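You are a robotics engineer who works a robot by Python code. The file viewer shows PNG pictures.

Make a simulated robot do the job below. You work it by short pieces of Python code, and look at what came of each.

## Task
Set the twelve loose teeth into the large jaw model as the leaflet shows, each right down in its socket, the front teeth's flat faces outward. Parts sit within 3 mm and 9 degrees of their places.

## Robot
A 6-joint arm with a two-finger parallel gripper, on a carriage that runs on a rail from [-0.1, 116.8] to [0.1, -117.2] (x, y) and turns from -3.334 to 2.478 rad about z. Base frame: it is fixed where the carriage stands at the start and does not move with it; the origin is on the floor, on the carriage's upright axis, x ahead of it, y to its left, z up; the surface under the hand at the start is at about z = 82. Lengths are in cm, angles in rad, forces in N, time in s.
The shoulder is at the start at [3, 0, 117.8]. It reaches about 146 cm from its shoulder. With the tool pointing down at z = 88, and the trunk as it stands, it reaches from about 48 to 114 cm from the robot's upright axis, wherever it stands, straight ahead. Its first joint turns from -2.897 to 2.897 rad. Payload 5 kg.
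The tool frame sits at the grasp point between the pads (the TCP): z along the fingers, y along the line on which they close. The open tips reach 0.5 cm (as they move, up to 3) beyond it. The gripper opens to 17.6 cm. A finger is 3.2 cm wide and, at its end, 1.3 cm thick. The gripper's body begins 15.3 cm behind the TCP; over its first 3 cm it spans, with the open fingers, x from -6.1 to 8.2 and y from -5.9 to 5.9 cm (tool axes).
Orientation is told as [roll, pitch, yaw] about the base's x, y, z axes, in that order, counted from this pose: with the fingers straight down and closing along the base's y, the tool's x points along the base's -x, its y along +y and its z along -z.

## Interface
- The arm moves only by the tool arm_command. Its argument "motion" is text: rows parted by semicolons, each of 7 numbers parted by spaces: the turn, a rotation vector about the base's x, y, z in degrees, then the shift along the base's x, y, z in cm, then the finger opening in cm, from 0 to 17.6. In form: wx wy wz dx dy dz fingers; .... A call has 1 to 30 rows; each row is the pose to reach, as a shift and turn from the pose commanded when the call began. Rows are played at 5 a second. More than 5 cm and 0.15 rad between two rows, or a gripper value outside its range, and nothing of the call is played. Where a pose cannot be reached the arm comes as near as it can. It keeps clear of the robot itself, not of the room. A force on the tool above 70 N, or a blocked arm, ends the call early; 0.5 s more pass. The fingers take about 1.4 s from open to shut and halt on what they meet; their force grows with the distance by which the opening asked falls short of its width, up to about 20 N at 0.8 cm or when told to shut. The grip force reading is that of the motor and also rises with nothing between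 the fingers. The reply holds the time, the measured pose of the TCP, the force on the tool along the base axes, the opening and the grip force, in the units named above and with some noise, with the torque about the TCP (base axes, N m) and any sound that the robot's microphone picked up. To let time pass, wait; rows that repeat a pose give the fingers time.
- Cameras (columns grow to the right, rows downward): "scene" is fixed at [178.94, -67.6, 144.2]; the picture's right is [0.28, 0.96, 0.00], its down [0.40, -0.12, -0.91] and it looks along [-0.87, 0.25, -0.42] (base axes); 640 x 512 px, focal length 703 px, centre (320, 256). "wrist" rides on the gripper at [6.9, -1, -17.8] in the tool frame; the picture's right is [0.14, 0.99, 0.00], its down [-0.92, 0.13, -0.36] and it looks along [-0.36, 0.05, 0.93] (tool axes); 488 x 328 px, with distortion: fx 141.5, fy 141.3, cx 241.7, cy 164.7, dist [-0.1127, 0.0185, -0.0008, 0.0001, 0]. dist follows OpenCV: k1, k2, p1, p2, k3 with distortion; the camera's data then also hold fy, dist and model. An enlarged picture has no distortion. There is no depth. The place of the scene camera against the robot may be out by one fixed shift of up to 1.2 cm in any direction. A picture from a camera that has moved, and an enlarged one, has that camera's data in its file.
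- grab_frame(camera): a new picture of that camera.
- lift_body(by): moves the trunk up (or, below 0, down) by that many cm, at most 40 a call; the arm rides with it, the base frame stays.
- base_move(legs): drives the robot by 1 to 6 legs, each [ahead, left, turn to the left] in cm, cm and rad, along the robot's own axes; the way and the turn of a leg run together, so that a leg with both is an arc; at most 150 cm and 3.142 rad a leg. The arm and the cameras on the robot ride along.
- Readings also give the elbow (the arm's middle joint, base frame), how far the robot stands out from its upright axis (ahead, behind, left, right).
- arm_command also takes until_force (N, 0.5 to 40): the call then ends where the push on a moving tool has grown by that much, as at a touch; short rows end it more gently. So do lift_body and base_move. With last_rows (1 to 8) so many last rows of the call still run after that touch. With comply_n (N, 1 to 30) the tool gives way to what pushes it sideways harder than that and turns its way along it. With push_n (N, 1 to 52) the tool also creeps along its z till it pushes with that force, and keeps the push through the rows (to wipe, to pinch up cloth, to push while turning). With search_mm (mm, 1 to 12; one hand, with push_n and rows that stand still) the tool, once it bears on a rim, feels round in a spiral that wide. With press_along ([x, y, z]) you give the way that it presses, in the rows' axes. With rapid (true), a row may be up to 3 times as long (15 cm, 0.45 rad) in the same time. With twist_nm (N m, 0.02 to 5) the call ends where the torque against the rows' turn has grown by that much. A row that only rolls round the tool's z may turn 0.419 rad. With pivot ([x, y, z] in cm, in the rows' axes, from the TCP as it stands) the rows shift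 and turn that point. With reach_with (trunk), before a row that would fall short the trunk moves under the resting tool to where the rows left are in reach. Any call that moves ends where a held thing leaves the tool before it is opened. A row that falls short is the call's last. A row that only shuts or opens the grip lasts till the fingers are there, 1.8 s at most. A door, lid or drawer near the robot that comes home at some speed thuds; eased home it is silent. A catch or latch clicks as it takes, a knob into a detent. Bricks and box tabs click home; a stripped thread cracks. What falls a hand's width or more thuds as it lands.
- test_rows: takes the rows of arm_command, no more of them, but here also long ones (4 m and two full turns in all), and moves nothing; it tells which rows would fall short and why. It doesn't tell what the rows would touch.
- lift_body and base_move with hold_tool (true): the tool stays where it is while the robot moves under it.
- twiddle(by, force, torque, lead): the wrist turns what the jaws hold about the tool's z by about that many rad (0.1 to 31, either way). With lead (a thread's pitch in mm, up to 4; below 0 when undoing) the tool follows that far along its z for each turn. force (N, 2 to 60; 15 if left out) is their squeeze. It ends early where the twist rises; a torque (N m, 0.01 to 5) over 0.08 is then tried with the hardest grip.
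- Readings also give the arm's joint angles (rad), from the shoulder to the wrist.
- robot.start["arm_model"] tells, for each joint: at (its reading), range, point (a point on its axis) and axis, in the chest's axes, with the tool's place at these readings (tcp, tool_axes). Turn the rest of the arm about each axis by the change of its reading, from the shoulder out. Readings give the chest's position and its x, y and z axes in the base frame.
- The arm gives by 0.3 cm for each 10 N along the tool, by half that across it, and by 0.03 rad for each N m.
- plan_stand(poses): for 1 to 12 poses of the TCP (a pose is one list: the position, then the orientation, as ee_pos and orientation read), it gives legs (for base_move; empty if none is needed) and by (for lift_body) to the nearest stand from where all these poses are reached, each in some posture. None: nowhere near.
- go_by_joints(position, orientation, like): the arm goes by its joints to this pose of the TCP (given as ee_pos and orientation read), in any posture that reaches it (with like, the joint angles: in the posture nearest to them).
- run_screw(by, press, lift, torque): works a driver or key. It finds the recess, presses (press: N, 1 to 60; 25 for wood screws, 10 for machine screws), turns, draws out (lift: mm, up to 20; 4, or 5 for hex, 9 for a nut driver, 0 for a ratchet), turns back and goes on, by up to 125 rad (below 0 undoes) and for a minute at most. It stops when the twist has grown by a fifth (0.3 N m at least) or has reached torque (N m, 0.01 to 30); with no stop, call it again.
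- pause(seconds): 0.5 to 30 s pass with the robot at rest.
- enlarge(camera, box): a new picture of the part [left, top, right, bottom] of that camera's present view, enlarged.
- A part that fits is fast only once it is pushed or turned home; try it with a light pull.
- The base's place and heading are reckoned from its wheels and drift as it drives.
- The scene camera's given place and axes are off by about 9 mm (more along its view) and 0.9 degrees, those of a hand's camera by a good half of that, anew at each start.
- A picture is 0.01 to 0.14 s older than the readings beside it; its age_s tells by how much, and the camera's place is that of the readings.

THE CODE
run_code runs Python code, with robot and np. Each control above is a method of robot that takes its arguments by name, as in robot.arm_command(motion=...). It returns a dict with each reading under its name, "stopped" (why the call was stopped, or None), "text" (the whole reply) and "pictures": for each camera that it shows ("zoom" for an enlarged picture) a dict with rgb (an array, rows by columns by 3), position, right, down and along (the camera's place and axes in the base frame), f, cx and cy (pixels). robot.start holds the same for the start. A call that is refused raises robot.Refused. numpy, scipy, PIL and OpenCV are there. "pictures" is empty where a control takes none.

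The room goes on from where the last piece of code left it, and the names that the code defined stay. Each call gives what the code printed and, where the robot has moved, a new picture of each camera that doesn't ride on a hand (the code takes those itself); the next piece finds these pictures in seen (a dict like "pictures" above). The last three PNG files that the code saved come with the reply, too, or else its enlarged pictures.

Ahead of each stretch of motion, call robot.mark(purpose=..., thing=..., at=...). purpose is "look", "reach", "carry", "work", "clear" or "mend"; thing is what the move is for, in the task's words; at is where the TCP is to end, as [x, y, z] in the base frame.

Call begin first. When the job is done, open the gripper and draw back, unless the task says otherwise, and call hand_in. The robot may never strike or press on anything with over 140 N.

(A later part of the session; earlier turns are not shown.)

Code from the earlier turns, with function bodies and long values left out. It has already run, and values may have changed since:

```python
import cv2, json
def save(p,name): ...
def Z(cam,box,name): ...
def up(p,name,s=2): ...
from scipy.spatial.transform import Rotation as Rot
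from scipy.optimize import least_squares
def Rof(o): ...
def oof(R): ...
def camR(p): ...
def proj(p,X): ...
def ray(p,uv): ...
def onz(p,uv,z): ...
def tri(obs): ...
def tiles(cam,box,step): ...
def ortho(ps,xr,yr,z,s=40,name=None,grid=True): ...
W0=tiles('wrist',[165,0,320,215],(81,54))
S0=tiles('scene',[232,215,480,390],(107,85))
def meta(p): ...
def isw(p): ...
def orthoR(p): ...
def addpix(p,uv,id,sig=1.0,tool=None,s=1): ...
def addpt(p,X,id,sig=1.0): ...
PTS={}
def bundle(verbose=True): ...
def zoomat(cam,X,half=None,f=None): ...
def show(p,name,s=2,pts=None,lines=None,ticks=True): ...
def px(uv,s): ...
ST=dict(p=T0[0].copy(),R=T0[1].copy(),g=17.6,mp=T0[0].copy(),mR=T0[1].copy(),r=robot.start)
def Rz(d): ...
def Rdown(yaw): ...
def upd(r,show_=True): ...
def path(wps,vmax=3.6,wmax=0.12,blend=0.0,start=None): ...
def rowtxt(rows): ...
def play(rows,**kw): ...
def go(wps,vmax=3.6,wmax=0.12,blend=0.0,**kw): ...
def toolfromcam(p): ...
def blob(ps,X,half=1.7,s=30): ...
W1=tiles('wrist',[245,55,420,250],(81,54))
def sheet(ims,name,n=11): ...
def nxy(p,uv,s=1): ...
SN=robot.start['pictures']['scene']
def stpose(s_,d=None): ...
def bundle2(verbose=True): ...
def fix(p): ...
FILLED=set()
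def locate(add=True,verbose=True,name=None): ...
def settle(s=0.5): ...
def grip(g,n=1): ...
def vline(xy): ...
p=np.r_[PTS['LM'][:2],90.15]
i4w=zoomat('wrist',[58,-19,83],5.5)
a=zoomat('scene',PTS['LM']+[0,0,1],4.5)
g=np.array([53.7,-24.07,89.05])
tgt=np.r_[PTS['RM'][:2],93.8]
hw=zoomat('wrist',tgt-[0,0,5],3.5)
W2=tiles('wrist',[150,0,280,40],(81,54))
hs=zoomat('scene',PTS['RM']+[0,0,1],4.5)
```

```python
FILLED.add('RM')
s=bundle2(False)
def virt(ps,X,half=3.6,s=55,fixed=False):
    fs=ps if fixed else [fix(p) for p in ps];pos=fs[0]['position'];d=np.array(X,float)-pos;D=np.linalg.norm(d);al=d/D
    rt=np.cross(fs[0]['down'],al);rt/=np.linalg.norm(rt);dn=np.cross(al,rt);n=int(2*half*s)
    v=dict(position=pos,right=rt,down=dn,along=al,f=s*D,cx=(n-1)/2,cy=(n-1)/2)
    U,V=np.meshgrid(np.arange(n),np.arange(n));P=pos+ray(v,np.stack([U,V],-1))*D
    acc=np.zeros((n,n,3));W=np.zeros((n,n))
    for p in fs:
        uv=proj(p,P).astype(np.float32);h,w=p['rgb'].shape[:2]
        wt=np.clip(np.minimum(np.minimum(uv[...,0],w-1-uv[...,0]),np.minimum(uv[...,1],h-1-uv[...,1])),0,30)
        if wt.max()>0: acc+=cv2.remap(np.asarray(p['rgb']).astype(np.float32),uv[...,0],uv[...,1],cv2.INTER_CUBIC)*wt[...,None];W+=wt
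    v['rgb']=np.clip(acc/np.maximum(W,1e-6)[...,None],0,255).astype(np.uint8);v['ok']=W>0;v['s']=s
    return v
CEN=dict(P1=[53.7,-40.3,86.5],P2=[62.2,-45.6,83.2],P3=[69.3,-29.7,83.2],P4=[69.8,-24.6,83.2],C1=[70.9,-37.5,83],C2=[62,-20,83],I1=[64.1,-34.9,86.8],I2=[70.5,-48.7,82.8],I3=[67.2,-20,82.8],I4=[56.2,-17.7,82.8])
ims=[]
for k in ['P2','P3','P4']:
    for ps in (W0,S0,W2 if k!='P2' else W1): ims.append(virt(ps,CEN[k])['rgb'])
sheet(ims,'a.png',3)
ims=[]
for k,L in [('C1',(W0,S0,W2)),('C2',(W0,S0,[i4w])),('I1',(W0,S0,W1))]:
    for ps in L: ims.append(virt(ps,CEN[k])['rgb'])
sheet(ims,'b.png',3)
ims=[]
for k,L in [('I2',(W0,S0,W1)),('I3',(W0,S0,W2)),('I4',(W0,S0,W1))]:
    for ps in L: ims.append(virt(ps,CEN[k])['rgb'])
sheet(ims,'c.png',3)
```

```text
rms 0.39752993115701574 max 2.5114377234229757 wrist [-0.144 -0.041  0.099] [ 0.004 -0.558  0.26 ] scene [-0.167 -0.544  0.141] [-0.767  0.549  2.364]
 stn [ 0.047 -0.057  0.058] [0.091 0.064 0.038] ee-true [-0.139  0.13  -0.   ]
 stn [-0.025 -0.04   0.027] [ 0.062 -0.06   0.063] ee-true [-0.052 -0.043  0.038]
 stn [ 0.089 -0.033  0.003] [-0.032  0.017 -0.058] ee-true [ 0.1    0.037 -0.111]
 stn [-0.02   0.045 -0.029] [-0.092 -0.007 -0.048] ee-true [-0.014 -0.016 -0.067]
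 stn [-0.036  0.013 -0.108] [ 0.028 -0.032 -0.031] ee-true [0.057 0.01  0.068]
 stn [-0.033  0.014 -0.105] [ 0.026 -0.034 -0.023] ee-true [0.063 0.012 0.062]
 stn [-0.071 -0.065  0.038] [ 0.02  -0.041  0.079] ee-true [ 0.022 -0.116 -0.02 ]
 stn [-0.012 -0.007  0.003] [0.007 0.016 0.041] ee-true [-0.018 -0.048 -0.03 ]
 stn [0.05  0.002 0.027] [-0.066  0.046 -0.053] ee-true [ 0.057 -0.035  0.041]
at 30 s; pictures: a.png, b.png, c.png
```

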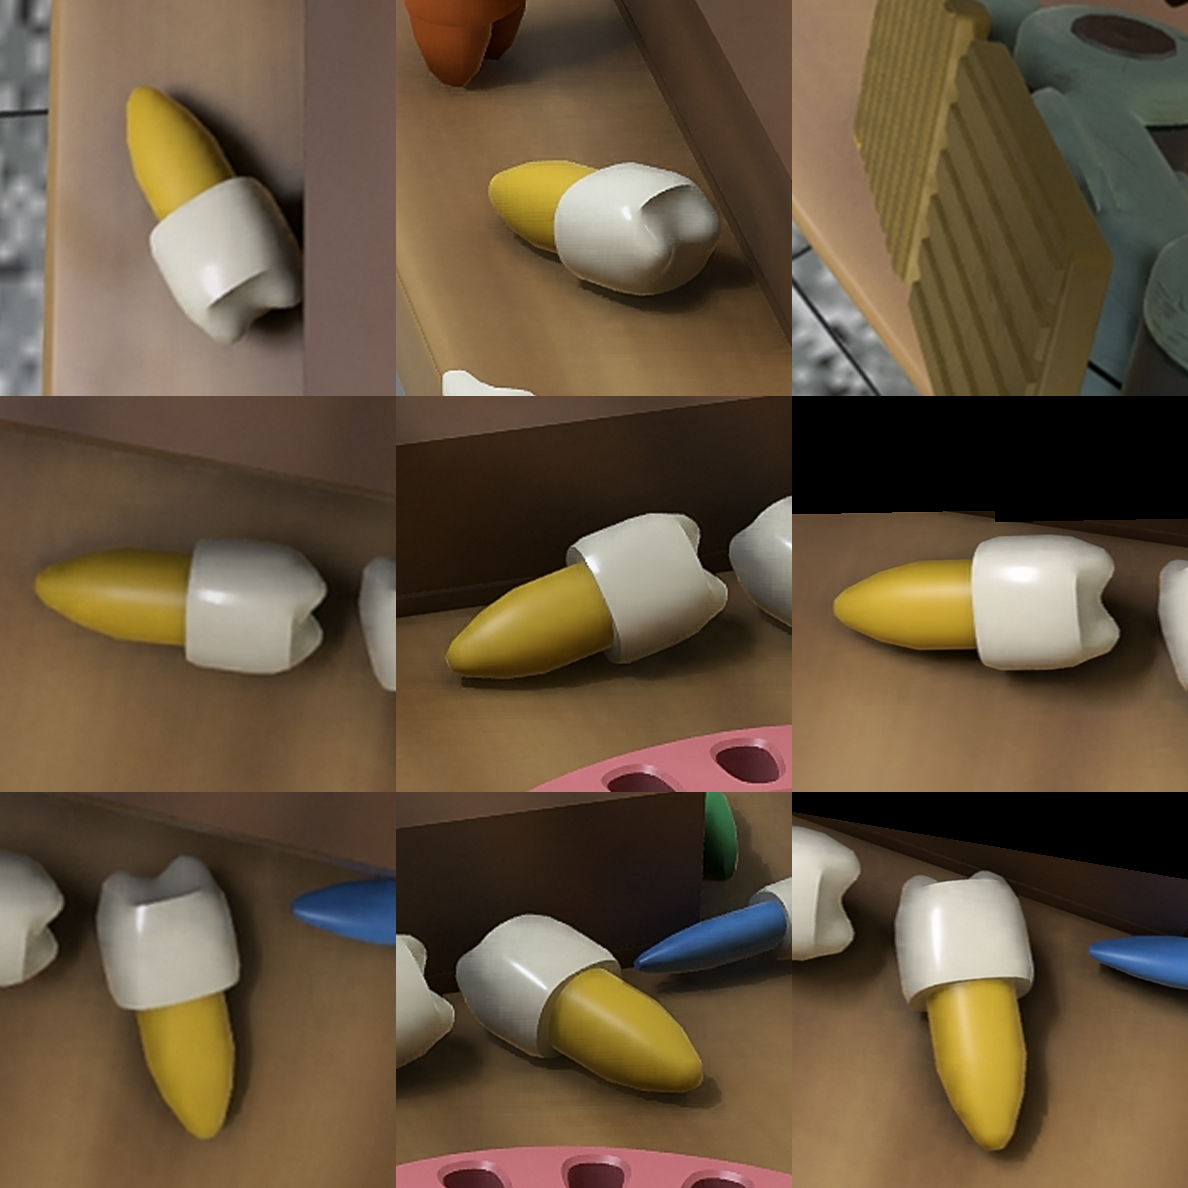

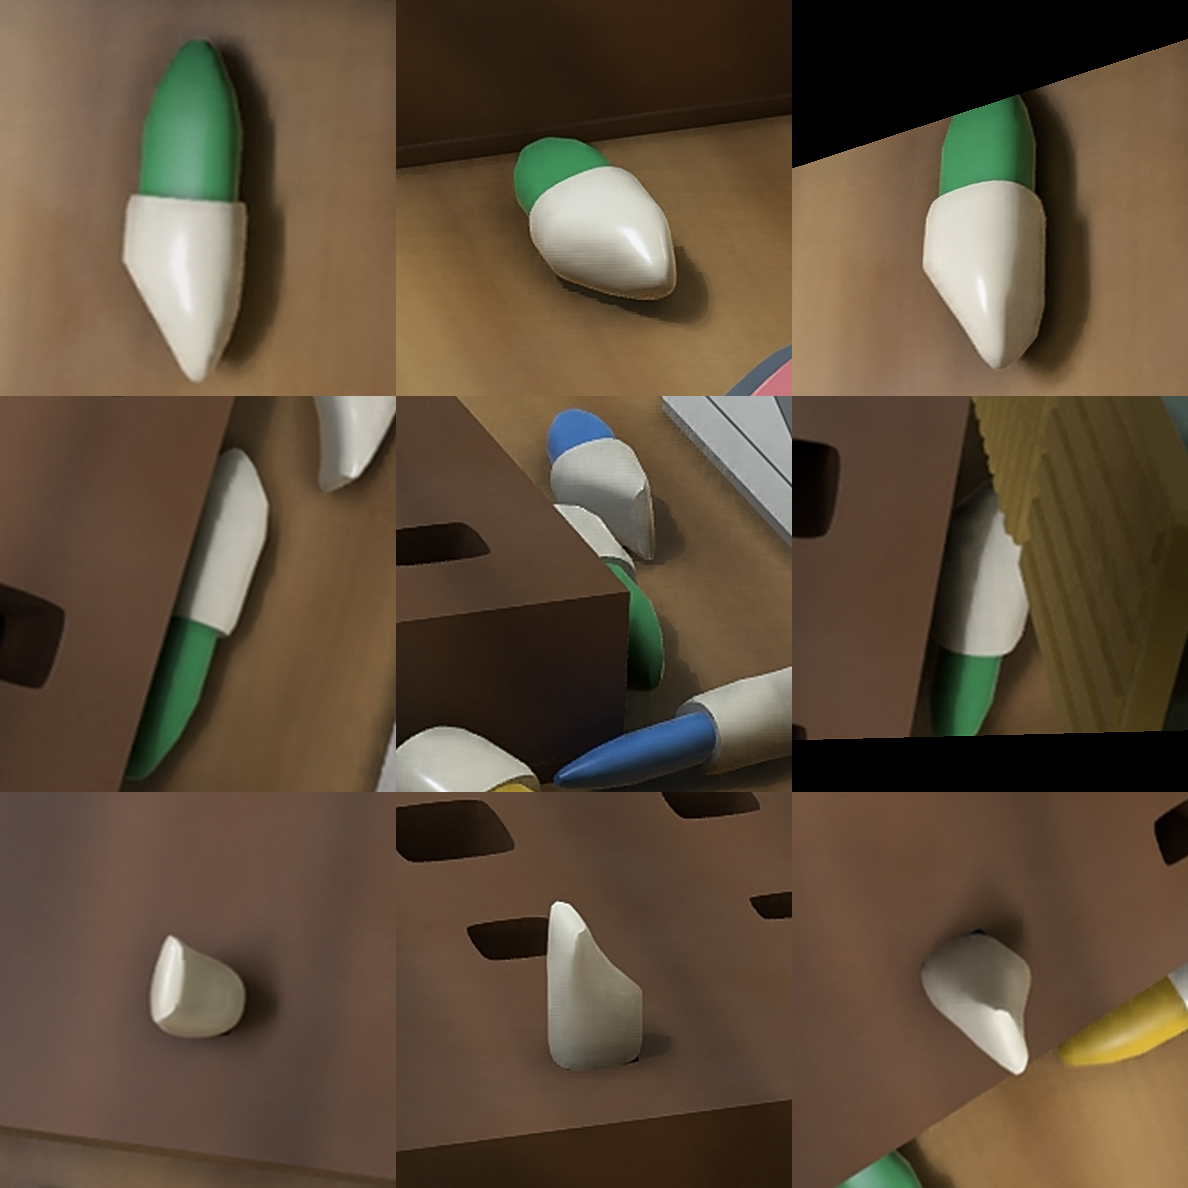

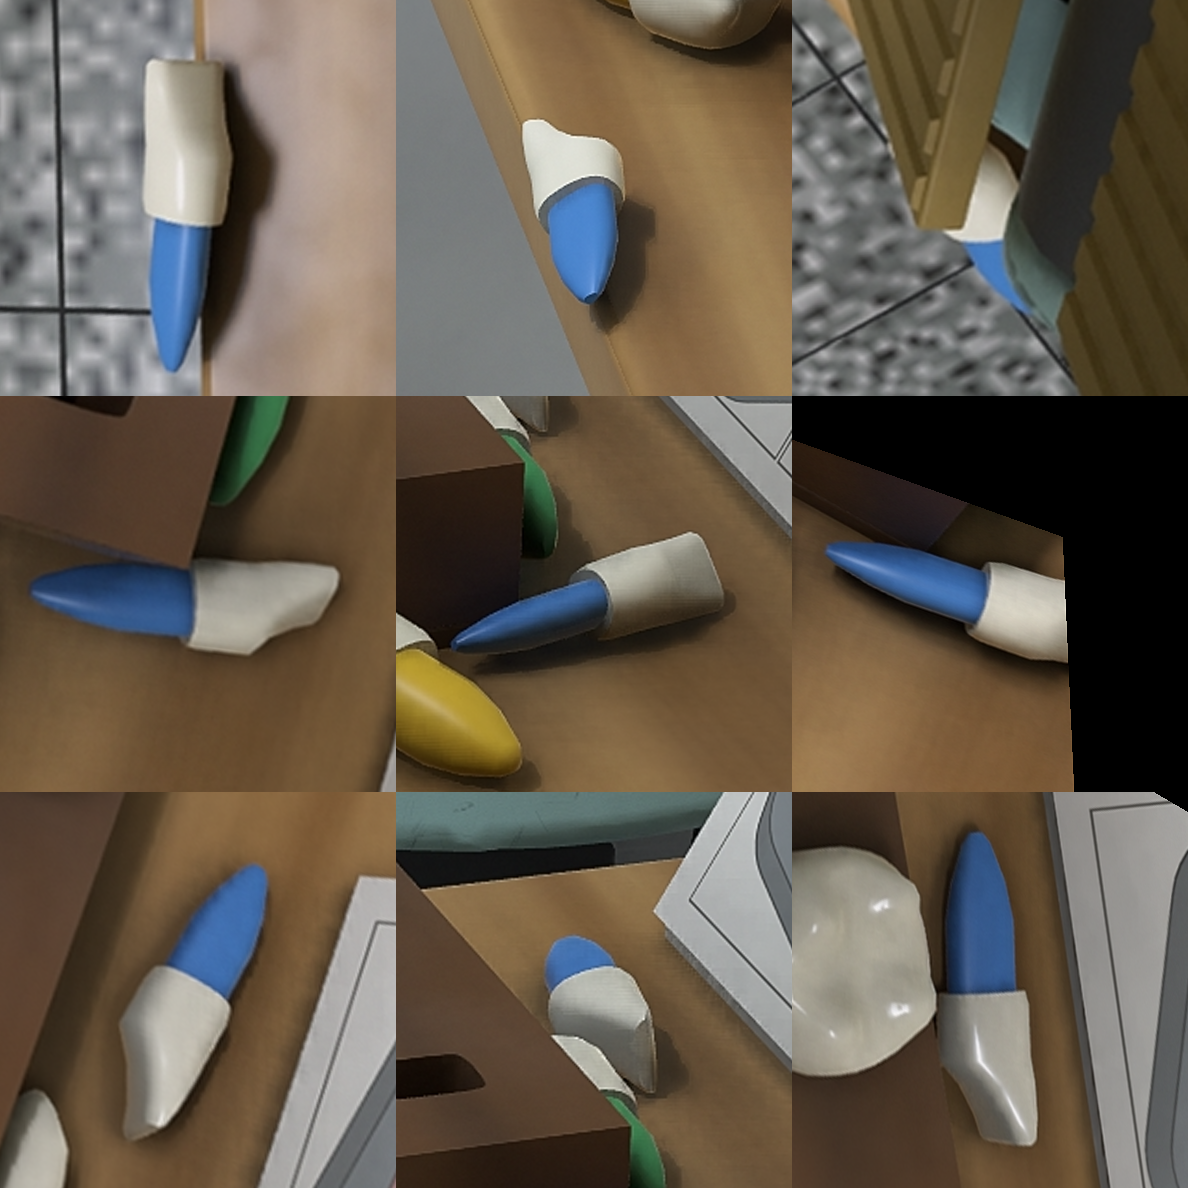

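```python
NA=32;AN=np.arange(NA)*2*np.pi/NA
def ring(z,x0,x1,b,n,e):
    c,s=np.cos(AN),np.sin(AN);r=(np.abs(c)**n+np.abs(s)**n)**(-1/n);u,v=r*c,r*s
    return np.stack([(x0+x1)/2+(x1-x0)/2*u,b*v*(1+e*u),np.full(NA,z)],1)
RT=[0,.35,.6,.8,.94,1]
SH0=dict(
 P=dict(root=[.8,.8,2.3,0,2.8],rs=[1,.86,.6,.36,.15],cz=[0,.4,1.0,1.55,1.9],x1=[1.12,1.2,1.22,1.17,1.02],b=[1.05,1.13,1.15,1.1,1.03],n=[2.7]*5,cusp=[.6,2.42,.12,.15,2.25,.3,.45]),
 C=dict(root=[.87,.58,2.4,.15,2.85],rs=[1,.86,.6,.36,.2],cz=[0,.35,1.15,2.0,2.65,3.1,3.27],x0=[-1.02,-1.07,-1.1,-.55,-.2,.08,.25],x1=[1.03,1.08,1.08,1.0,.82,.6,.45],b=[.78,.85,.95,.95,.62,.3,.1],n=[2.4]*7,e=[.15]*7),
 I=dict(root=[.63,.42,2.4,.18,2.8],rs=[1,.86,.6,.36,.2],cz=[0,.3,1.05,1.6,2.2,2.55,2.66],x0=[-.76,-.8,-.82,-.25,.15,.3,.4],x1=[.76,.8,.8,.78,.7,.63,.55],b=[.58,.62,.68,.75,.78,.78,.72],n=[2.4,2.4,2.5,2.8,3,3,3],e=[.18,.18,.18,.12,.05,0,0]))
SH0={t:{k:np.array(v,float) for k,v in d.items()} for t,d in SH0.items()}
SH={t:{k:v.copy() for k,v in d.items()} for t,d in SH0.items()}
def mesh(t,sh=None):
    sh=sh or SH[t];a,b,n,e,L=sh['root'];sc=np.r_[1,sh['rs']]
    if t=='P': e=0
    V=[ring(-L*u,-a*s,a*s,b*s,n,e) for u,s in zip(RT,sc)];pcs=[np.arange(6*NA)];m=len(sh['cz'])
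    for i in range(m): V.append(ring(sh['cz'][i] if i else 0,sh['x0'][i] if 'x0' in sh else -sh['x1'][i],sh['x1'][i],sh['b'][i],sh['n'][i],sh['e'][i] if 'e' in sh else 0))
    if t=='I': pcs+=[np.arange(6*NA,9*NA),np.arange(8*NA,10*NA),np.arange(9*NA,11*NA),np.arange(10*NA,13*NA)]
    else: pcs.append(np.arange(6*NA,(6+m)*NA))
    if t=='P':
        cx,z1,a1,b1,z2,a2,b2=sh['cusp']
        for sg in(1,-1):
            k=len(V);V+=[ring(z1,sg*cx-a1,sg*cx+a1,b1,2,0),ring(z2,sg*cx-a2,sg*cx+a2,b2,2,0)]
            pcs.append(np.r_[np.arange(k*NA,(k+2)*NA),(5+m)*NA+np.nonzero(sg*np.cos(AN)>0.5)[0]])
    return np.concatenate(V),pcs
from scipy.spatial import ConvexHull
def silh(v,Vw,pcs,step=5):
    uv=proj(v,Vw);H=[ConvexHull(uv[i]) for i in pcs];out=[]
    for j,(h,ii) in enumerate(zip(H,pcs)):
        k=ii[h.vertices];k2=np.roll(k,-1);l=np.linalg.norm(uv[k2]-uv[k],axis=1);cl=np.r_[0,np.cumsum(l)]
        s=np.arange(step/2,cl[-1],step);e=np.searchsorted(cl,s)-1;w=(s-cl[e])/l[e]
        P=uv[k[e]]*(1-w[:,None])+uv[k2[e]]*w[:,None];d=(uv[k2[e]]-uv[k[e]])/l[e][:,None];N=np.stack([d[:,1],-d[:,0]],1)
        keep=np.ones(len(s),bool)
        for j2,h2 in enumerate(H):
            if j2!=j: keep&=(P@h2.equations[:,:2].T+h2.equations[:,2]).max(1)>(3 if (j==0)!=(j2==0) else 0.05)
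        out.append(np.c_[k[e],k2[e],w,P,N,np.full(len(s),j)][keep])
    return np.concatenate(out)
def hitbox(o,X,box):
    c,R,h=box;a=(o-c)@R;b=(X-c)@R;d=b-a;d[np.abs(d)<1e-9]=1e-9
    t1=(-h-a)/d;t2=(h-a)/d;lo=np.minimum(t1,t2).max(1);hi=np.maximum(t1,t2).min(1)
    return (lo<hi)&(lo<1)&(hi>0)
ZT=82.08;ZTR=PTS['h12'][2]+0.04;ZG=PTS['LC'][2]+0.085
def traybox(): return (np.r_[np.mean([PTS[c][:2] for c in('c1','c2','c3','c4')],0),(ZT+ZTR)/2],np.eye(3),np.array([8.0,10.79,(ZTR-ZT)/2]))
def edges(v,S_,rng):
    if 'lab' not in v:
        v['lab']=cv2.GaussianBlur(cv2.cvtColor(v['rgb'].astype(np.float32)/255,cv2.COLOR_RGB2Lab),(0,0),1.0)*np.array([1,1.8,1.8],np.float32)
    o=np.arange(-rng-1,rng+1.01,.5);Q=(S_[:,None,3:5]+S_[:,None,5:7]*o[None,:,None]).astype(np.float32)
    I=cv2.remap(v['lab'],Q[...,0],Q[...,1],cv2.INTER_LINEAR);ok=cv2.remap(v['ok'].astype(np.float32),Q[...,0],Q[...,1],cv2.INTER_LINEAR).min(1)>.99
    G=np.linalg.norm(I[:,4:]-I[:,:-4],axis=2);o=o[2:-2];j=(G*np.exp(-.5*(o/(rng*.9))**2)).argmax(1);g=G[np.arange(len(j)),j]
    return S_[:,3:5]+S_[:,5:7]*o[j][:,None],ok&(g>2.5)&(j>0)&(j<len(o)-1)
def fitteeth(t,items,shape=False,rngs=(14,10,7,5,4,3),sigp=(.5,.5)):
    """items: list of dict(p,R,views,occ)"""
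    keys=list(SH[t]);
    def unpack(x):
        sh={};i=0
        for k in keys: n=len(SH[t][k]);sh[k]=x[i:i+n];i+=n
        return sh
    xs0=np.concatenate([SH0[t][k] for k in keys]);sg=np.concatenate([np.full(len(SH0[t][k]),{'n':.3,'e':.06}.get(k,.1)) for k in keys]);sg[2]=.3;sg[3]=.05
    for it,rng in enumerate(rngs):
        V,pcs=mesh(t);D=[]
        for i,T in enumerate(items):
            Vw=V@T['R'].T+T['p']
            for v in T['views']:
                S_=silh(v,Vw,pcs);E,ok=edges(v,S_,rng);a,b,w=S_[:,0].astype(int),S_[:,1].astype(int),S_[:,2:3]
                X=Vw[a]*(1-w)+Vw[b]*w
                for bx in T.get('occ',[])+v.get('occ',[]): ok&=~hitbox(v['position'],X,bx)
                if 'skip' in v: ok&=~v['skip'](S_[:,3],S_[:,4])
                D.append((i,v,a[ok],b[ok],w[ok],E[ok],S_[ok,5:7]));v['dbg']=(S_[:,3:5],E[ok])
        dosh=shape and it>=2;n=6*len(items)
        def res(x):
            V_=mesh(t,unpack(x[n:]))[0] if dosh else V;out=[]
            Vs=[V_@(Rot.from_rotvec(x[6*i:6*i+3]).as_matrix()@T['R']).T+T['p']+x[6*i+3:6*i+6] for i,T in enumerate(items)]
            for i,v,a,b,w,E,N in D: out.append(((proj(v,Vs[i][a]*(1-w)+Vs[i][b]*w)-E)*N).sum(1))
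            out.append((x[:n].reshape(-1,6)/np.repeat(sigp,3)).ravel())
            if dosh: out.append((x[n:]-xs0)/sg)
            return np.concatenate(out)
        x0=np.r_[np.zeros(n),np.concatenate([SH[t][k] for k in keys]) if dosh else []]
        s=least_squares(res,x0,loss='cauchy',f_scale=max(1,rng/4),max_nfev=30)
        for i,T in enumerate(items): T['R']=Rot.from_rotvec(s.x[6*i:6*i+3]).as_matrix()@T['R'];T['p']=T['p']+s.x[6*i+3:6*i+6]
        if dosh: SH[t]=unpack(s.x[n:].copy())
    m=sum(len(d[2]) for d in D);cov=np.linalg.pinv(s.jac.T@s.jac)
    for i,T in enumerate(items): T['sd']=np.r_[np.degrees(np.sqrt(np.diag(T['R'].T@cov[6*i:6*i+3,6*i:6*i+3]@T['R']))),np.sqrt(np.diag(cov)[6*i+3:6*i+6])]
    return np.median(np.abs(s.fun[:m])),m
def over(t,T,v):
    V,pcs=mesh(t);S_=silh(v,V@T['R'].T+T['p'],pcs,4);im=v['rgb'].copy()
    for u,w in S_[:,3:5]: cv2.circle(im,(int(round(u)),int(round(w))),0,(255,0,0),-1); cv2.circle(im,(int(round(u))+1,int(round(w))),0,(255,0,0),-1)
    return im
def frame(a,f):
    a=np.array(a,float);a/=np.linalg.norm(a);f=np.array(f,float);f=f-a*(f@a);f/=np.linalg.norm(f);return np.stack([f,np.cross(a,f),a],1)
def desc(k,T):
    a=T['R'][:,2];f=T['R'][:,0];h=np.cross([0,0,1],a);h/=np.linalg.norm(h)+1e-9;u=np.cross(a,h)
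    print(k,'neck',T['p'],'axis az %.1f el %.1f'%(np.degrees(np.arctan2(a[1],a[0])),np.degrees(np.arcsin(a[2]))),'roll %.1f'%np.degrees(np.arctan2(f@u,f@h)),'face az %.1f'%np.degrees(np.arctan2(f[1],f[0])),'sd',T.get('sd'))
TE={}
def init2(k,sets,rt,ct,f,Lc):
    vs=[virt(ps,CEN[k]) for ps in sets]
    A=tri([(vs[0],rt[0]),(vs[1],rt[1])])[0];B=tri([(vs[0],ct[0]),(vs[1],ct[1])])[0]
    TE[k]=dict(p=A+(B-A)*2.8/(2.8+Lc),R=frame(B-A,f),views=vs,occ=[traybox()]);print(k,A,B,np.linalg.norm(B-A))
init2('P2',(W0,S0),[(138,88),(95,188)],[(262,320),(290,235)],[-.5,.87,.3],2.4)
init2('P3',(W0,S0,W2),[(36,186),(52,268)],[(324,218),(316,164)],[-.5,0,.87],2.4)
init2('P4',(W0,S0,W2),[(208,345),(304,290)],[(150,72),(85,150)],[-.35,.93,.1],2.4)
TE['P1']=dict(p=np.array([53.75,-40.28,ZTR]),R=frame([0,0,1],[0,1,0]),views=[virt(ps,CEN['P1']) for ps in(W0,S0,W1)],occ=[traybox()])
print(fitteeth('P',[TE[k] for k in('P1','P2','P3','P4')],True));print(SH['P'])
for k in('P1','P2','P3','P4'): desc(k,TE[k])
sheet([over('P',TE[k],v) for k in('P1','P3','P4','P2') for v in TE[k]['views']],'a.png',3)
```

```text
P2 [ 59.919 -47.059  82.471] [ 64.469 -44.348  83.374] 5.373035791541114
P3 [ 69.647 -32.581  82.368] [ 69.245 -27.397  83.517] 5.325382718194539
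P4 [ 72.479 -23.552  82.496] [ 67.788 -26.045  83.403] 5.389348050203077
code27:4: RuntimeWarning: divide by zero encountered in power
  c,s=np.cos(AN),np.sin(AN);r=(np.abs(c)**n+np.abs(s)**n)**(-1/n);u,v=r*c,r*s
code27:4: RuntimeWarning: invalid value encountered in multiply
  c,s=np.cos(AN),np.sin(AN);r=(np.abs(c)**n+np.abs(s)**n)**(-1/n);u,v=r*c,r*s
code27:5: RuntimeWarning: invalid value encountered in multiply
  return np.stack([(x0+x1)/2+(x1-x0)/2*u,b*v*(1+e*u),np.full(NA,z)],1)
(np.float64(0.12125574119894654), 1282)
{'root': array([ 0.812,  0.841,  2.017, -0.   ,  2.88 ]), 'rs': array([1.027, 0.905, 0.644, 0.403, 0.197]), 'cz': array([-0.   ,  0.263,  1.111,  1.591,  1.915]), 'x1': array([1.134, 1.207, 1.213, 1.163, 1.034]), 'b': array([0.905, 1.015, 1.082, 1.053, 0.936]), 'n': array([2.482, 2.489, 2.357, 2.444, 2.446]), 'cusp': array([0.607, 2.395, 0.12 , 0.101, 2.236, 0.327, 0.336])}
P1 neck [ 53.78  -40.295  85.523] axis az -145.3 el 89.5 roll 145.2 face az 89.9 sd [0.398 0.233 0.688 0.008 0.004 0.008]
P2 neck [ 62.448 -45.542  82.891] axis az 30.9 el 7.5 roll 1.6 face az 121.2 sd [0.128 0.086 0.754 0.006 0.004 0.003]
P3 neck [ 69.437 -29.751  83.048] axis az 94.7 el 12.7 roll 45.4 face az -162.8 sd [0.11  0.062 0.586 0.002 0.006 0.003]
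P4 neck [ 69.882 -24.895  82.894] axis az -152.9 el 7.5 roll 178.0 face az 116.8 sd [0.136 0.071 0.721 0.006 0.003 0.004]
at 30 s; pictures: a.png
```

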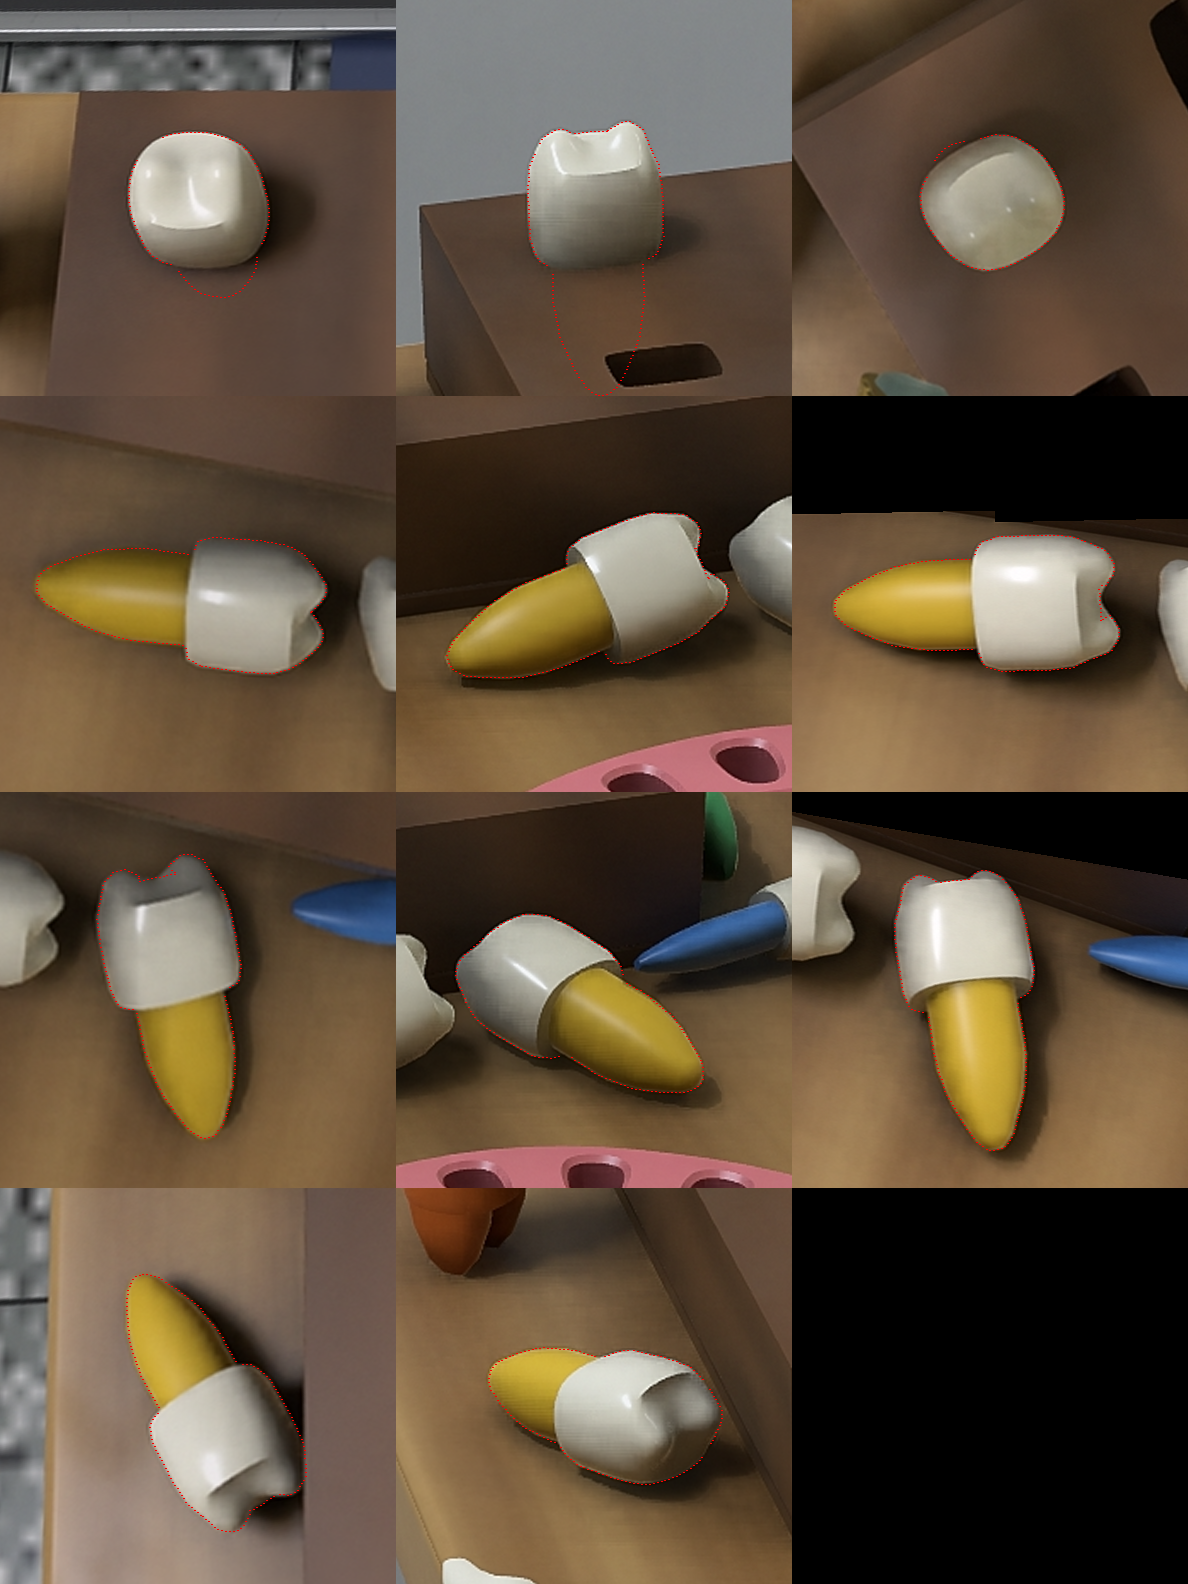

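```python
import warnings; warnings.filterwarnings('ignore')
init2('I2',(W0,S0),[(173,370),(195,298)],[(184,61),(140,150)],[0,-1,-.3],2.66)
init2('I3',(W0,S0,W2),[(32,195),(58,250)],[(338,182),(314,174)],[-1,0,-.3],2.66)
init2('I4',(W0,S0,W1),[(256,73),(175,155)],[(143,341),(252,262)],[0,1,0],2.66)
TE['I1']=dict(p=np.array([64.15,-34.88,ZTR]),R=frame([0,0,1],[0,-1,0]),views=[virt(ps,CEN['I1']) for ps in(W0,S0,W1)],occ=[traybox()])
TE['I4']['views'][1]['skip']=lambda u,v:(v>238)&(u<240)
KI=('I1','I2','I3','I4')
print(fitteeth('I',[TE[k] for k in KI],True,rngs=(16,12,9,7,5,4,3,3)));print(SH['I'])
for k in KI: desc(k,TE[k])
sheet([over('I',TE[k],v) for k in('I1','I3','I4','I2') for v in TE[k]['views']],'a.png',3)
init2('C1',(W0,S0,W2),[(200,40),(150,160)],[(198,381),(266,284)],[0,1,0],3.27)
print(fitteeth('C',[TE['C1']],True,rngs=(16,12,9,7,5,4,3,3)));print(SH['C']);desc('C1',TE['C1'])
ims=[over('C',TE['C1'],v) for v in TE['C1']['views']]
C2c=[]
for f in([0,0,1],[0,1,.1],[0,-1,.1],[0,0,-1]):
    vs=[virt(ps,CEN['C2']) for ps in(W0,S0,[i4w])];vs[2]['skip']=lambda u,v:(u>175+(v-20)*0.29)&(v<215)
    T=dict(p=np.array([62.2,-19.9,82.9]),R=frame([-1,.1,0],f),views=vs,occ=[traybox()]);print(fitteeth('C',[T]));desc('C2',T);C2c.append(T)
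    ims+=[over('C',T,v) for v in vs]
sheet(ims,'b.png',3)
```

```text
I2 [ 73.699 -49.376  82.562] [ 67.971 -49.172  82.47 ] 5.732178486210524
I3 [ 67.967 -22.988  82.559] [ 66.158 -17.201  82.385] 6.064940477291026
I4 [ 53.283 -17.05   82.267] [ 59.075 -17.801  82.809] 5.8650933154490685
(np.float64(0.4393821088471057), 886)
{'root': array([0.639, 0.42 , 2.509, 0.264, 2.898]), 'rs': array([1.024, 0.905, 0.632, 0.393, 0.198]), 'cz': array([-0.   ,  0.22 ,  0.803,  1.389,  2.029,  2.338,  2.425]), 'x0': array([-0.845, -0.86 , -0.855, -0.125,  0.209,  0.332,  0.5  ]), 'x1': array([0.852, 0.844, 0.86 , 0.856, 0.817, 0.629, 0.761]), 'b': array([0.608, 0.698, 0.72 , 0.748, 0.756, 0.536, 0.77 ]), 'n': array([2.307, 2.404, 2.245, 2.919, 2.92 , 3.023, 2.901]), 'e': array([ 0.183,  0.183,  0.212, -0.09 ,  0.039,  0.   ,  0.002])}
I1 neck [ 64.202 -34.903  85.983] axis az 88.3 el 88.2 roll 93.1 face az -88.6 sd [0.39  0.312 0.572 0.008 0.008 0.021]
I2 neck [ 70.827 -49.122  82.317] axis az 176.6 el -8.3 roll -36.0 face az -87.4 sd [0.215 0.326 0.773 0.016 0.006 0.01 ]
I3 neck [ 67.452 -20.154  82.776] axis az 99.7 el 4.1 roll -40.8 face az -173.8 sd [0.083 0.181 0.712 0.005 0.013 0.006]
I4 neck [ 56.239 -17.724  82.581] axis az -10.8 el 1.7 roll 18.9 face az 79.8 sd [0.269 0.167 0.851 0.014 0.007 0.009]
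C1 [ 68.078 -37.707  82.367] [ 74.248 -37.178  82.941] 6.218832383812325
(np.float64(0.19573195838491125), 367)
{'root': array([0.912, 0.639, 2.406, 0.176, 2.883]), 'rs': array([1.009, 0.901, 0.649, 0.408, 0.172]), 'cz': array([0.   , 0.268, 1.197, 1.958, 2.571, 3.064, 3.305]), 'x0': array([-1.065, -1.124, -1.112, -0.567, -0.211,  0.12 ,  0.291]), 'x1': array([1.044, 1.09 , 1.063, 1.026, 0.861, 0.665, 0.447]), 'b': array([0.802, 0.851, 0.912, 0.942, 0.733, 0.374, 0.08 ]), 'n': array([2.393, 2.454, 2.582, 2.569, 2.978, 2.52 , 2.398]), 'e': array([0.141, 0.177, 0.196, 0.169, 0.182, 0.139, 0.151])}
C1 neck [ 70.941 -37.691  82.767] axis az 2.1 el 3.4 roll 8.9 face az 92.7 sd [0.311 0.221 0.972 0.015 0.006 0.006]
(np.float64(0.5117103745108478), 176)
C2 neck [ 62.647 -20.262  83.068] axis az -179.9 el 0.5 roll 90.5 face az 46.0 sd [0.17  0.26  1.625 0.006 0.011 0.01 ]
(np.float64(0.6853003481299085), 136)
C2 neck [ 62.571 -20.337  83.091] axis az 179.5 el 3.6 roll -161.5 face az 90.7 sd [0.23  0.184 1.766 0.012 0.007 0.016]
(np.float64(0.4498002986786435), 147)
C2 neck [ 62.695 -20.237  83.394] axis az 178.1 el -0.1 roll 57.9 face az -92.1 sd [0.138 0.45  0.749 0.007 0.007 0.017]
(np.float64(0.5434756552886724), 163)
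C2 neck [ 62.628 -20.239  83.348] axis az -178.1 el 7.2 roll -111.5 face az 109.5 sd [0.112 0.303 0.769 0.008 0.005 0.009]
at 30 s; pictures: a.png, b.png
```

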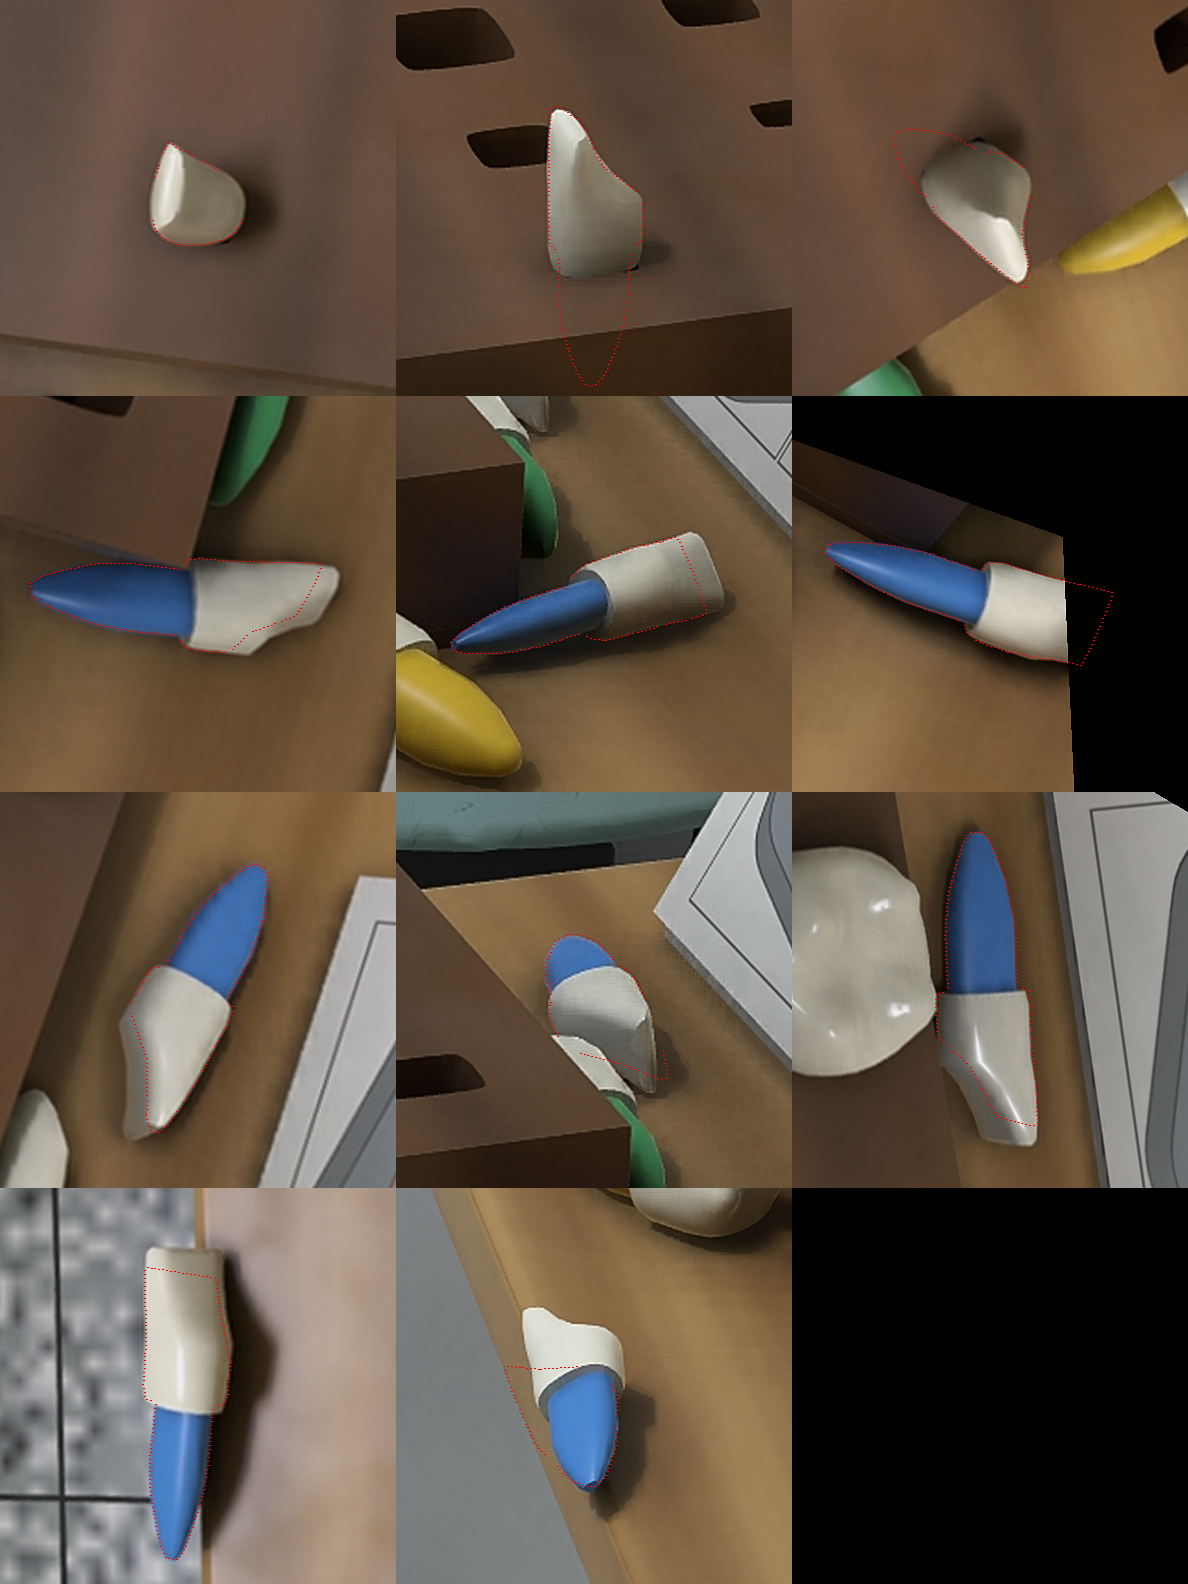

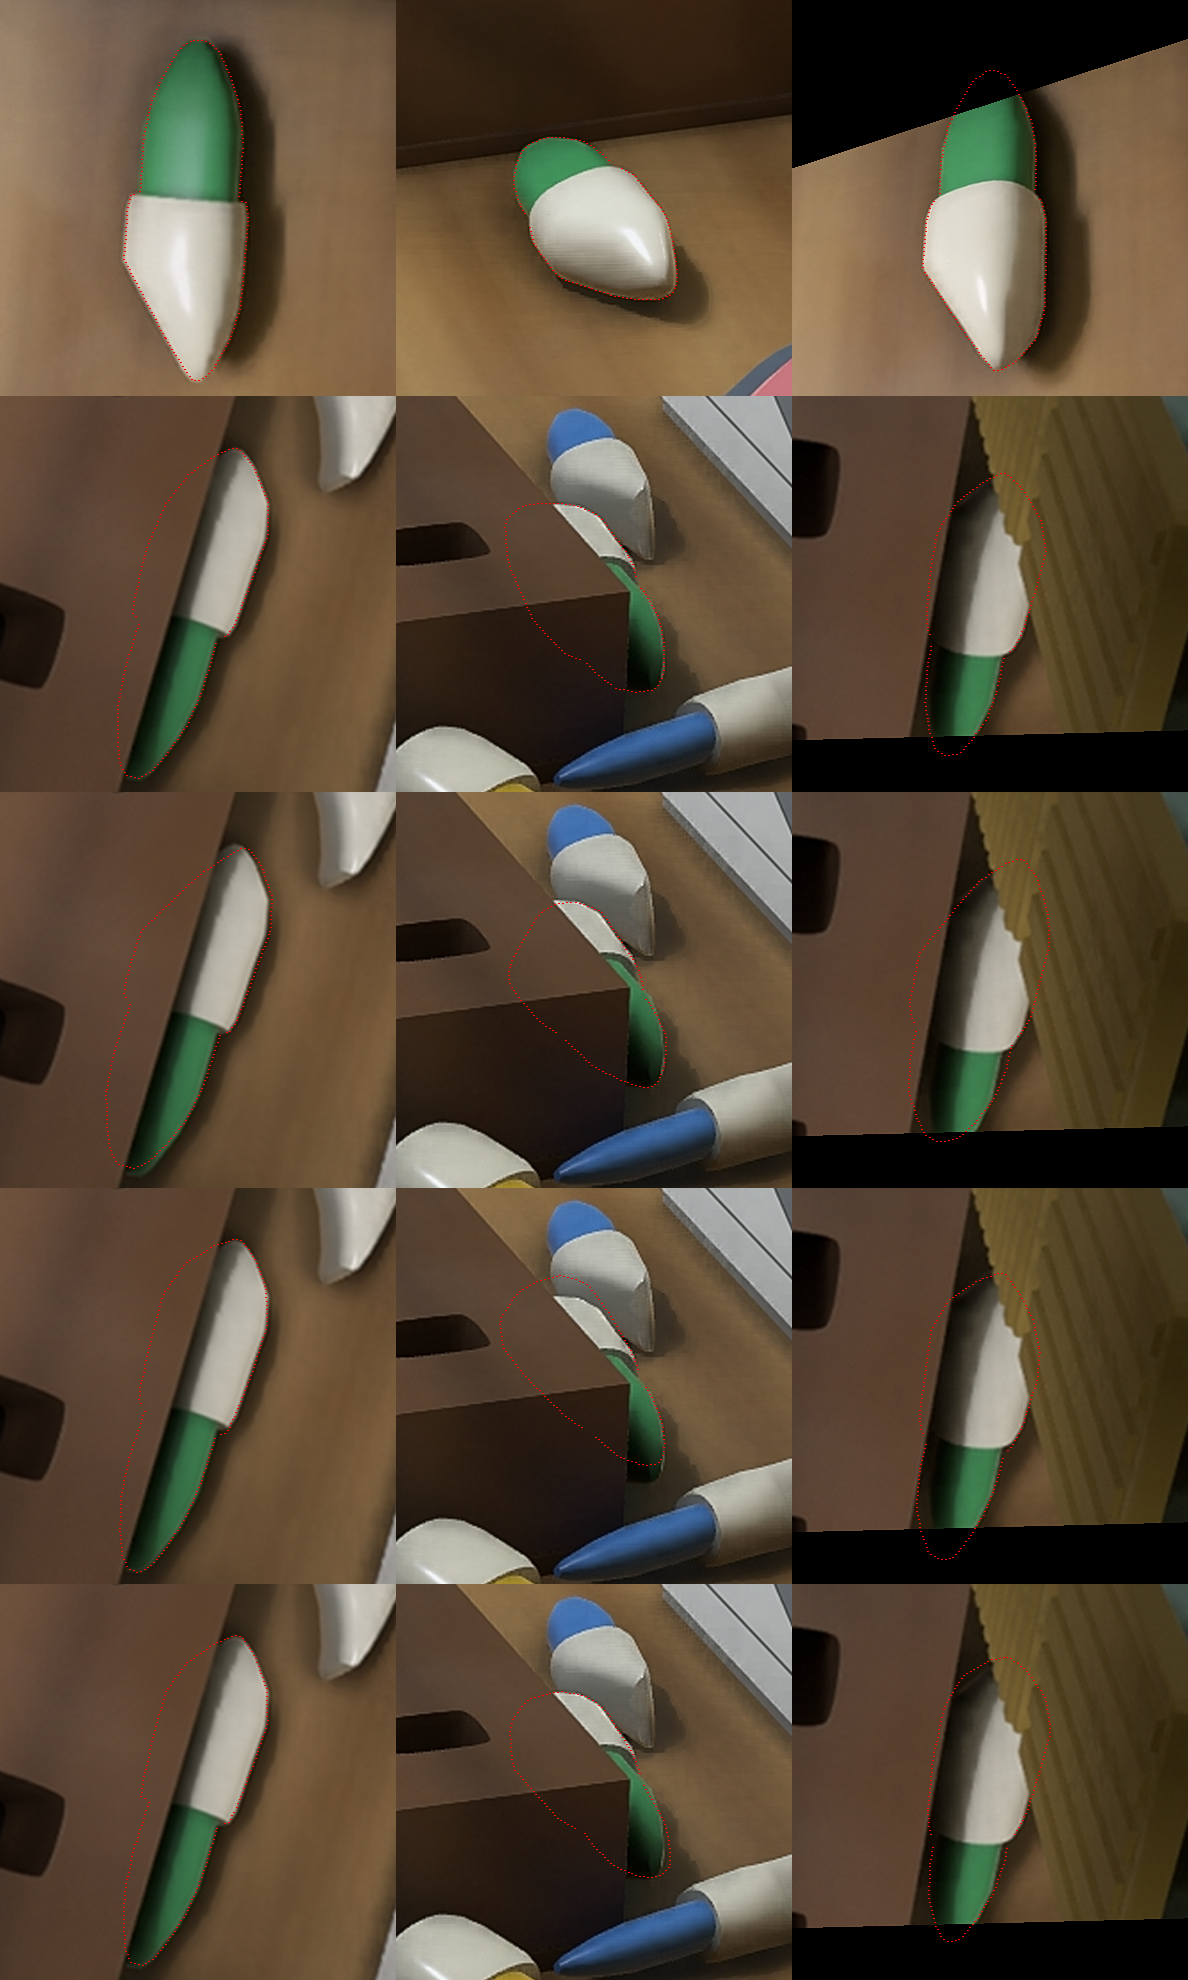

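```python
TE['C2']=C2c[0]
SH0['I']={k:np.array(v,float) for k,v in dict(root=[.64,.42,2.4,.2,2.88],rs=[1.02,.9,.64,.4,.19],cz=[0,.27,1.15,1.8,2.4,2.78,2.9],x0=[-.82,-.86,-.87,-.15,.2,.33,.45],x1=[.82,.85,.86,.84,.78,.72,.62],b=[.6,.66,.72,.75,.77,.77,.7],n=[2.4,2.4,2.5,2.8,3,3,3],e=[.18,.18,.18,.08,.04,0,0]).items()}
SH['I']={k:v.copy() for k,v in SH0['I'].items()}
init2('I2',(W0,S0),[(173,370),(195,298)],[(184,61),(145,150)],[0,-1,-.3],2.8)
init2('I3',(W0,S0,W2),[(32,195),(58,250)],[(332,186),(314,174)],[-1,0,-.5],2.8)
init2('I4',(W0,S0,W1),[(256,73),(175,155)],[(143,341),(252,262)],[0,1,0],2.8)
TE['I4']['views'][1]['skip']=lambda u,v:(v>238)&(u<240)
TE['I1'].update(p=np.array([64.17,-34.89,85.53]),R=frame([0,0,1],[0,-1,0]))
TE['I2'].update(p=np.array([70.8,-48.95,82.75]),R=frame([-1,0.03,0.04],[0,-1,-.4]))
print(fitteeth('I',[TE[k] for k in KI],True,rngs=(10,8,6,5,4,3,3)));print(SH['I'])
for k in KI: desc(k,TE[k])
sheet([over('I',TE[k],v) for k in('I1','I3','I4','I2') for v in TE[k]['views']],'a.png',3)
for k,T in TE.items(): print(k,(mesh(k[0])[0]@T['R'].T+T['p']).min(0),(mesh(k[0])[0]@T['R'].T+T['p']).max(0))
print({k:PTS[k] for k in('c1','c2','c3','c4','LC')})
S=fix(SN);print('leaflet bottom',onz(S,[(405,250),(505,355)],82.1))
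v=TE['I2']['views'][0];print('table edge',onz(v,[(196,30),(202,380)],81.9))
v=TE['I4']['views'];print('leaf corner',tri([(v[0],(357,85)),(v[1],(258,119))]))
```

```text
I2 [ 73.699 -49.376  82.562] [ 67.987 -49.121  82.488] 5.7187657616146135
I3 [ 67.967 -22.988  82.559] [ 66.272 -17.286  82.437] 5.949038503668049
I4 [ 53.283 -17.05   82.267] [ 59.075 -17.801  82.809] 5.8650933154490685
(np.float64(0.38682733826357113), 1013)
{'root': array([0.645, 0.414, 2.579, 0.286, 2.905]), 'rs': array([1.024, 0.916, 0.636, 0.391, 0.196]), 'cz': array([0.   , 0.259, 1.269, 1.833, 2.376, 2.746, 2.794]), 'x0': array([-0.745, -0.802, -0.797, -0.221,  0.19 ,  0.339,  0.371]), 'x1': array([0.81 , 0.877, 0.939, 0.928, 0.892, 0.87 , 0.625]), 'b': array([0.602, 0.687, 0.736, 0.723, 0.758, 0.763, 0.694]), 'n': array([2.905, 2.526, 2.205, 2.686, 3.03 , 2.832, 3.015]), 'e': array([0.2  , 0.183, 0.181, 0.186, 0.064, 0.046, 0.061])}
I1 neck [ 64.167 -34.855  85.483] axis az 72.4 el 88.0 roll 108.1 face az -89.5 sd [0.282 0.267 0.477 0.007 0.008 0.015]
I2 neck [ 70.844 -48.932  82.776] axis az 170.8 el 4.6 roll -39.1 face az -102.8 sd [0.133 0.206 0.649 0.011 0.005 0.008]
I3 neck [ 67.472 -20.154  82.796] axis az 99.2 el 4.6 roll -41.0 face az -174.7 sd [0.072 0.176 0.534 0.005 0.01  0.005]
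I4 neck [ 56.302 -17.593  82.385] axis az -6.8 el -3.6 roll 19.2 face az 81.9 sd [0.309 0.191 1.112 0.013 0.008 0.009]
P2 [ 59.914 -47.203  81.903] [ 64.862 -43.602  84.141]
P3 [ 68.137 -32.588  81.936] [ 70.599 -27.265  84.55 ]
P4 [ 67.438 -26.739  81.907] [ 72.5   -23.381  84.144]
P1 [ 52.691 -41.514  82.642] [ 54.854 -39.087  87.922]
I2 [ 67.968 -49.785  81.912] [ 73.725 -47.996  83.592]
I3 [ 66.004 -23.031  81.927] [ 68.254 -17.325  83.616]
I4 [ 53.406 -18.521  81.61 ] [ 59.162 -16.727  83.179]
I1 [ 63.43  -35.751  82.575] [ 64.969 -34.016  88.302]
C1 [ 68.055 -38.803  81.934] [ 74.227 -36.566  83.92 ]
C2 [ 59.345 -21.229  81.947] [ 65.531 -19.294  84.161]
{'c1': array([ 50.985, -42.971,  85.513]), 'c2': array([ 50.993, -21.397,  85.516]), 'c3': array([ 66.955, -21.383,  85.54 ]), 'c4': array([ 67.002, -42.959,  85.546]), 'LC': array([ 83.216, -35.246,  86.594])}
leaflet bottom [[ 52.063 -14.758  82.1  ]
 [ 94.047 -14.775  82.1  ]]
table edge [[ 67.439 -49.027  81.9  ]
 [ 73.973 -49.04   81.9  ]]
leaf corner (array([ 52.605, -15.08 ,  82.474]), [np.float64(0.02592087378817334), np.float64(0.025920873788166172)])
at 30 s; pictures: a.png
```

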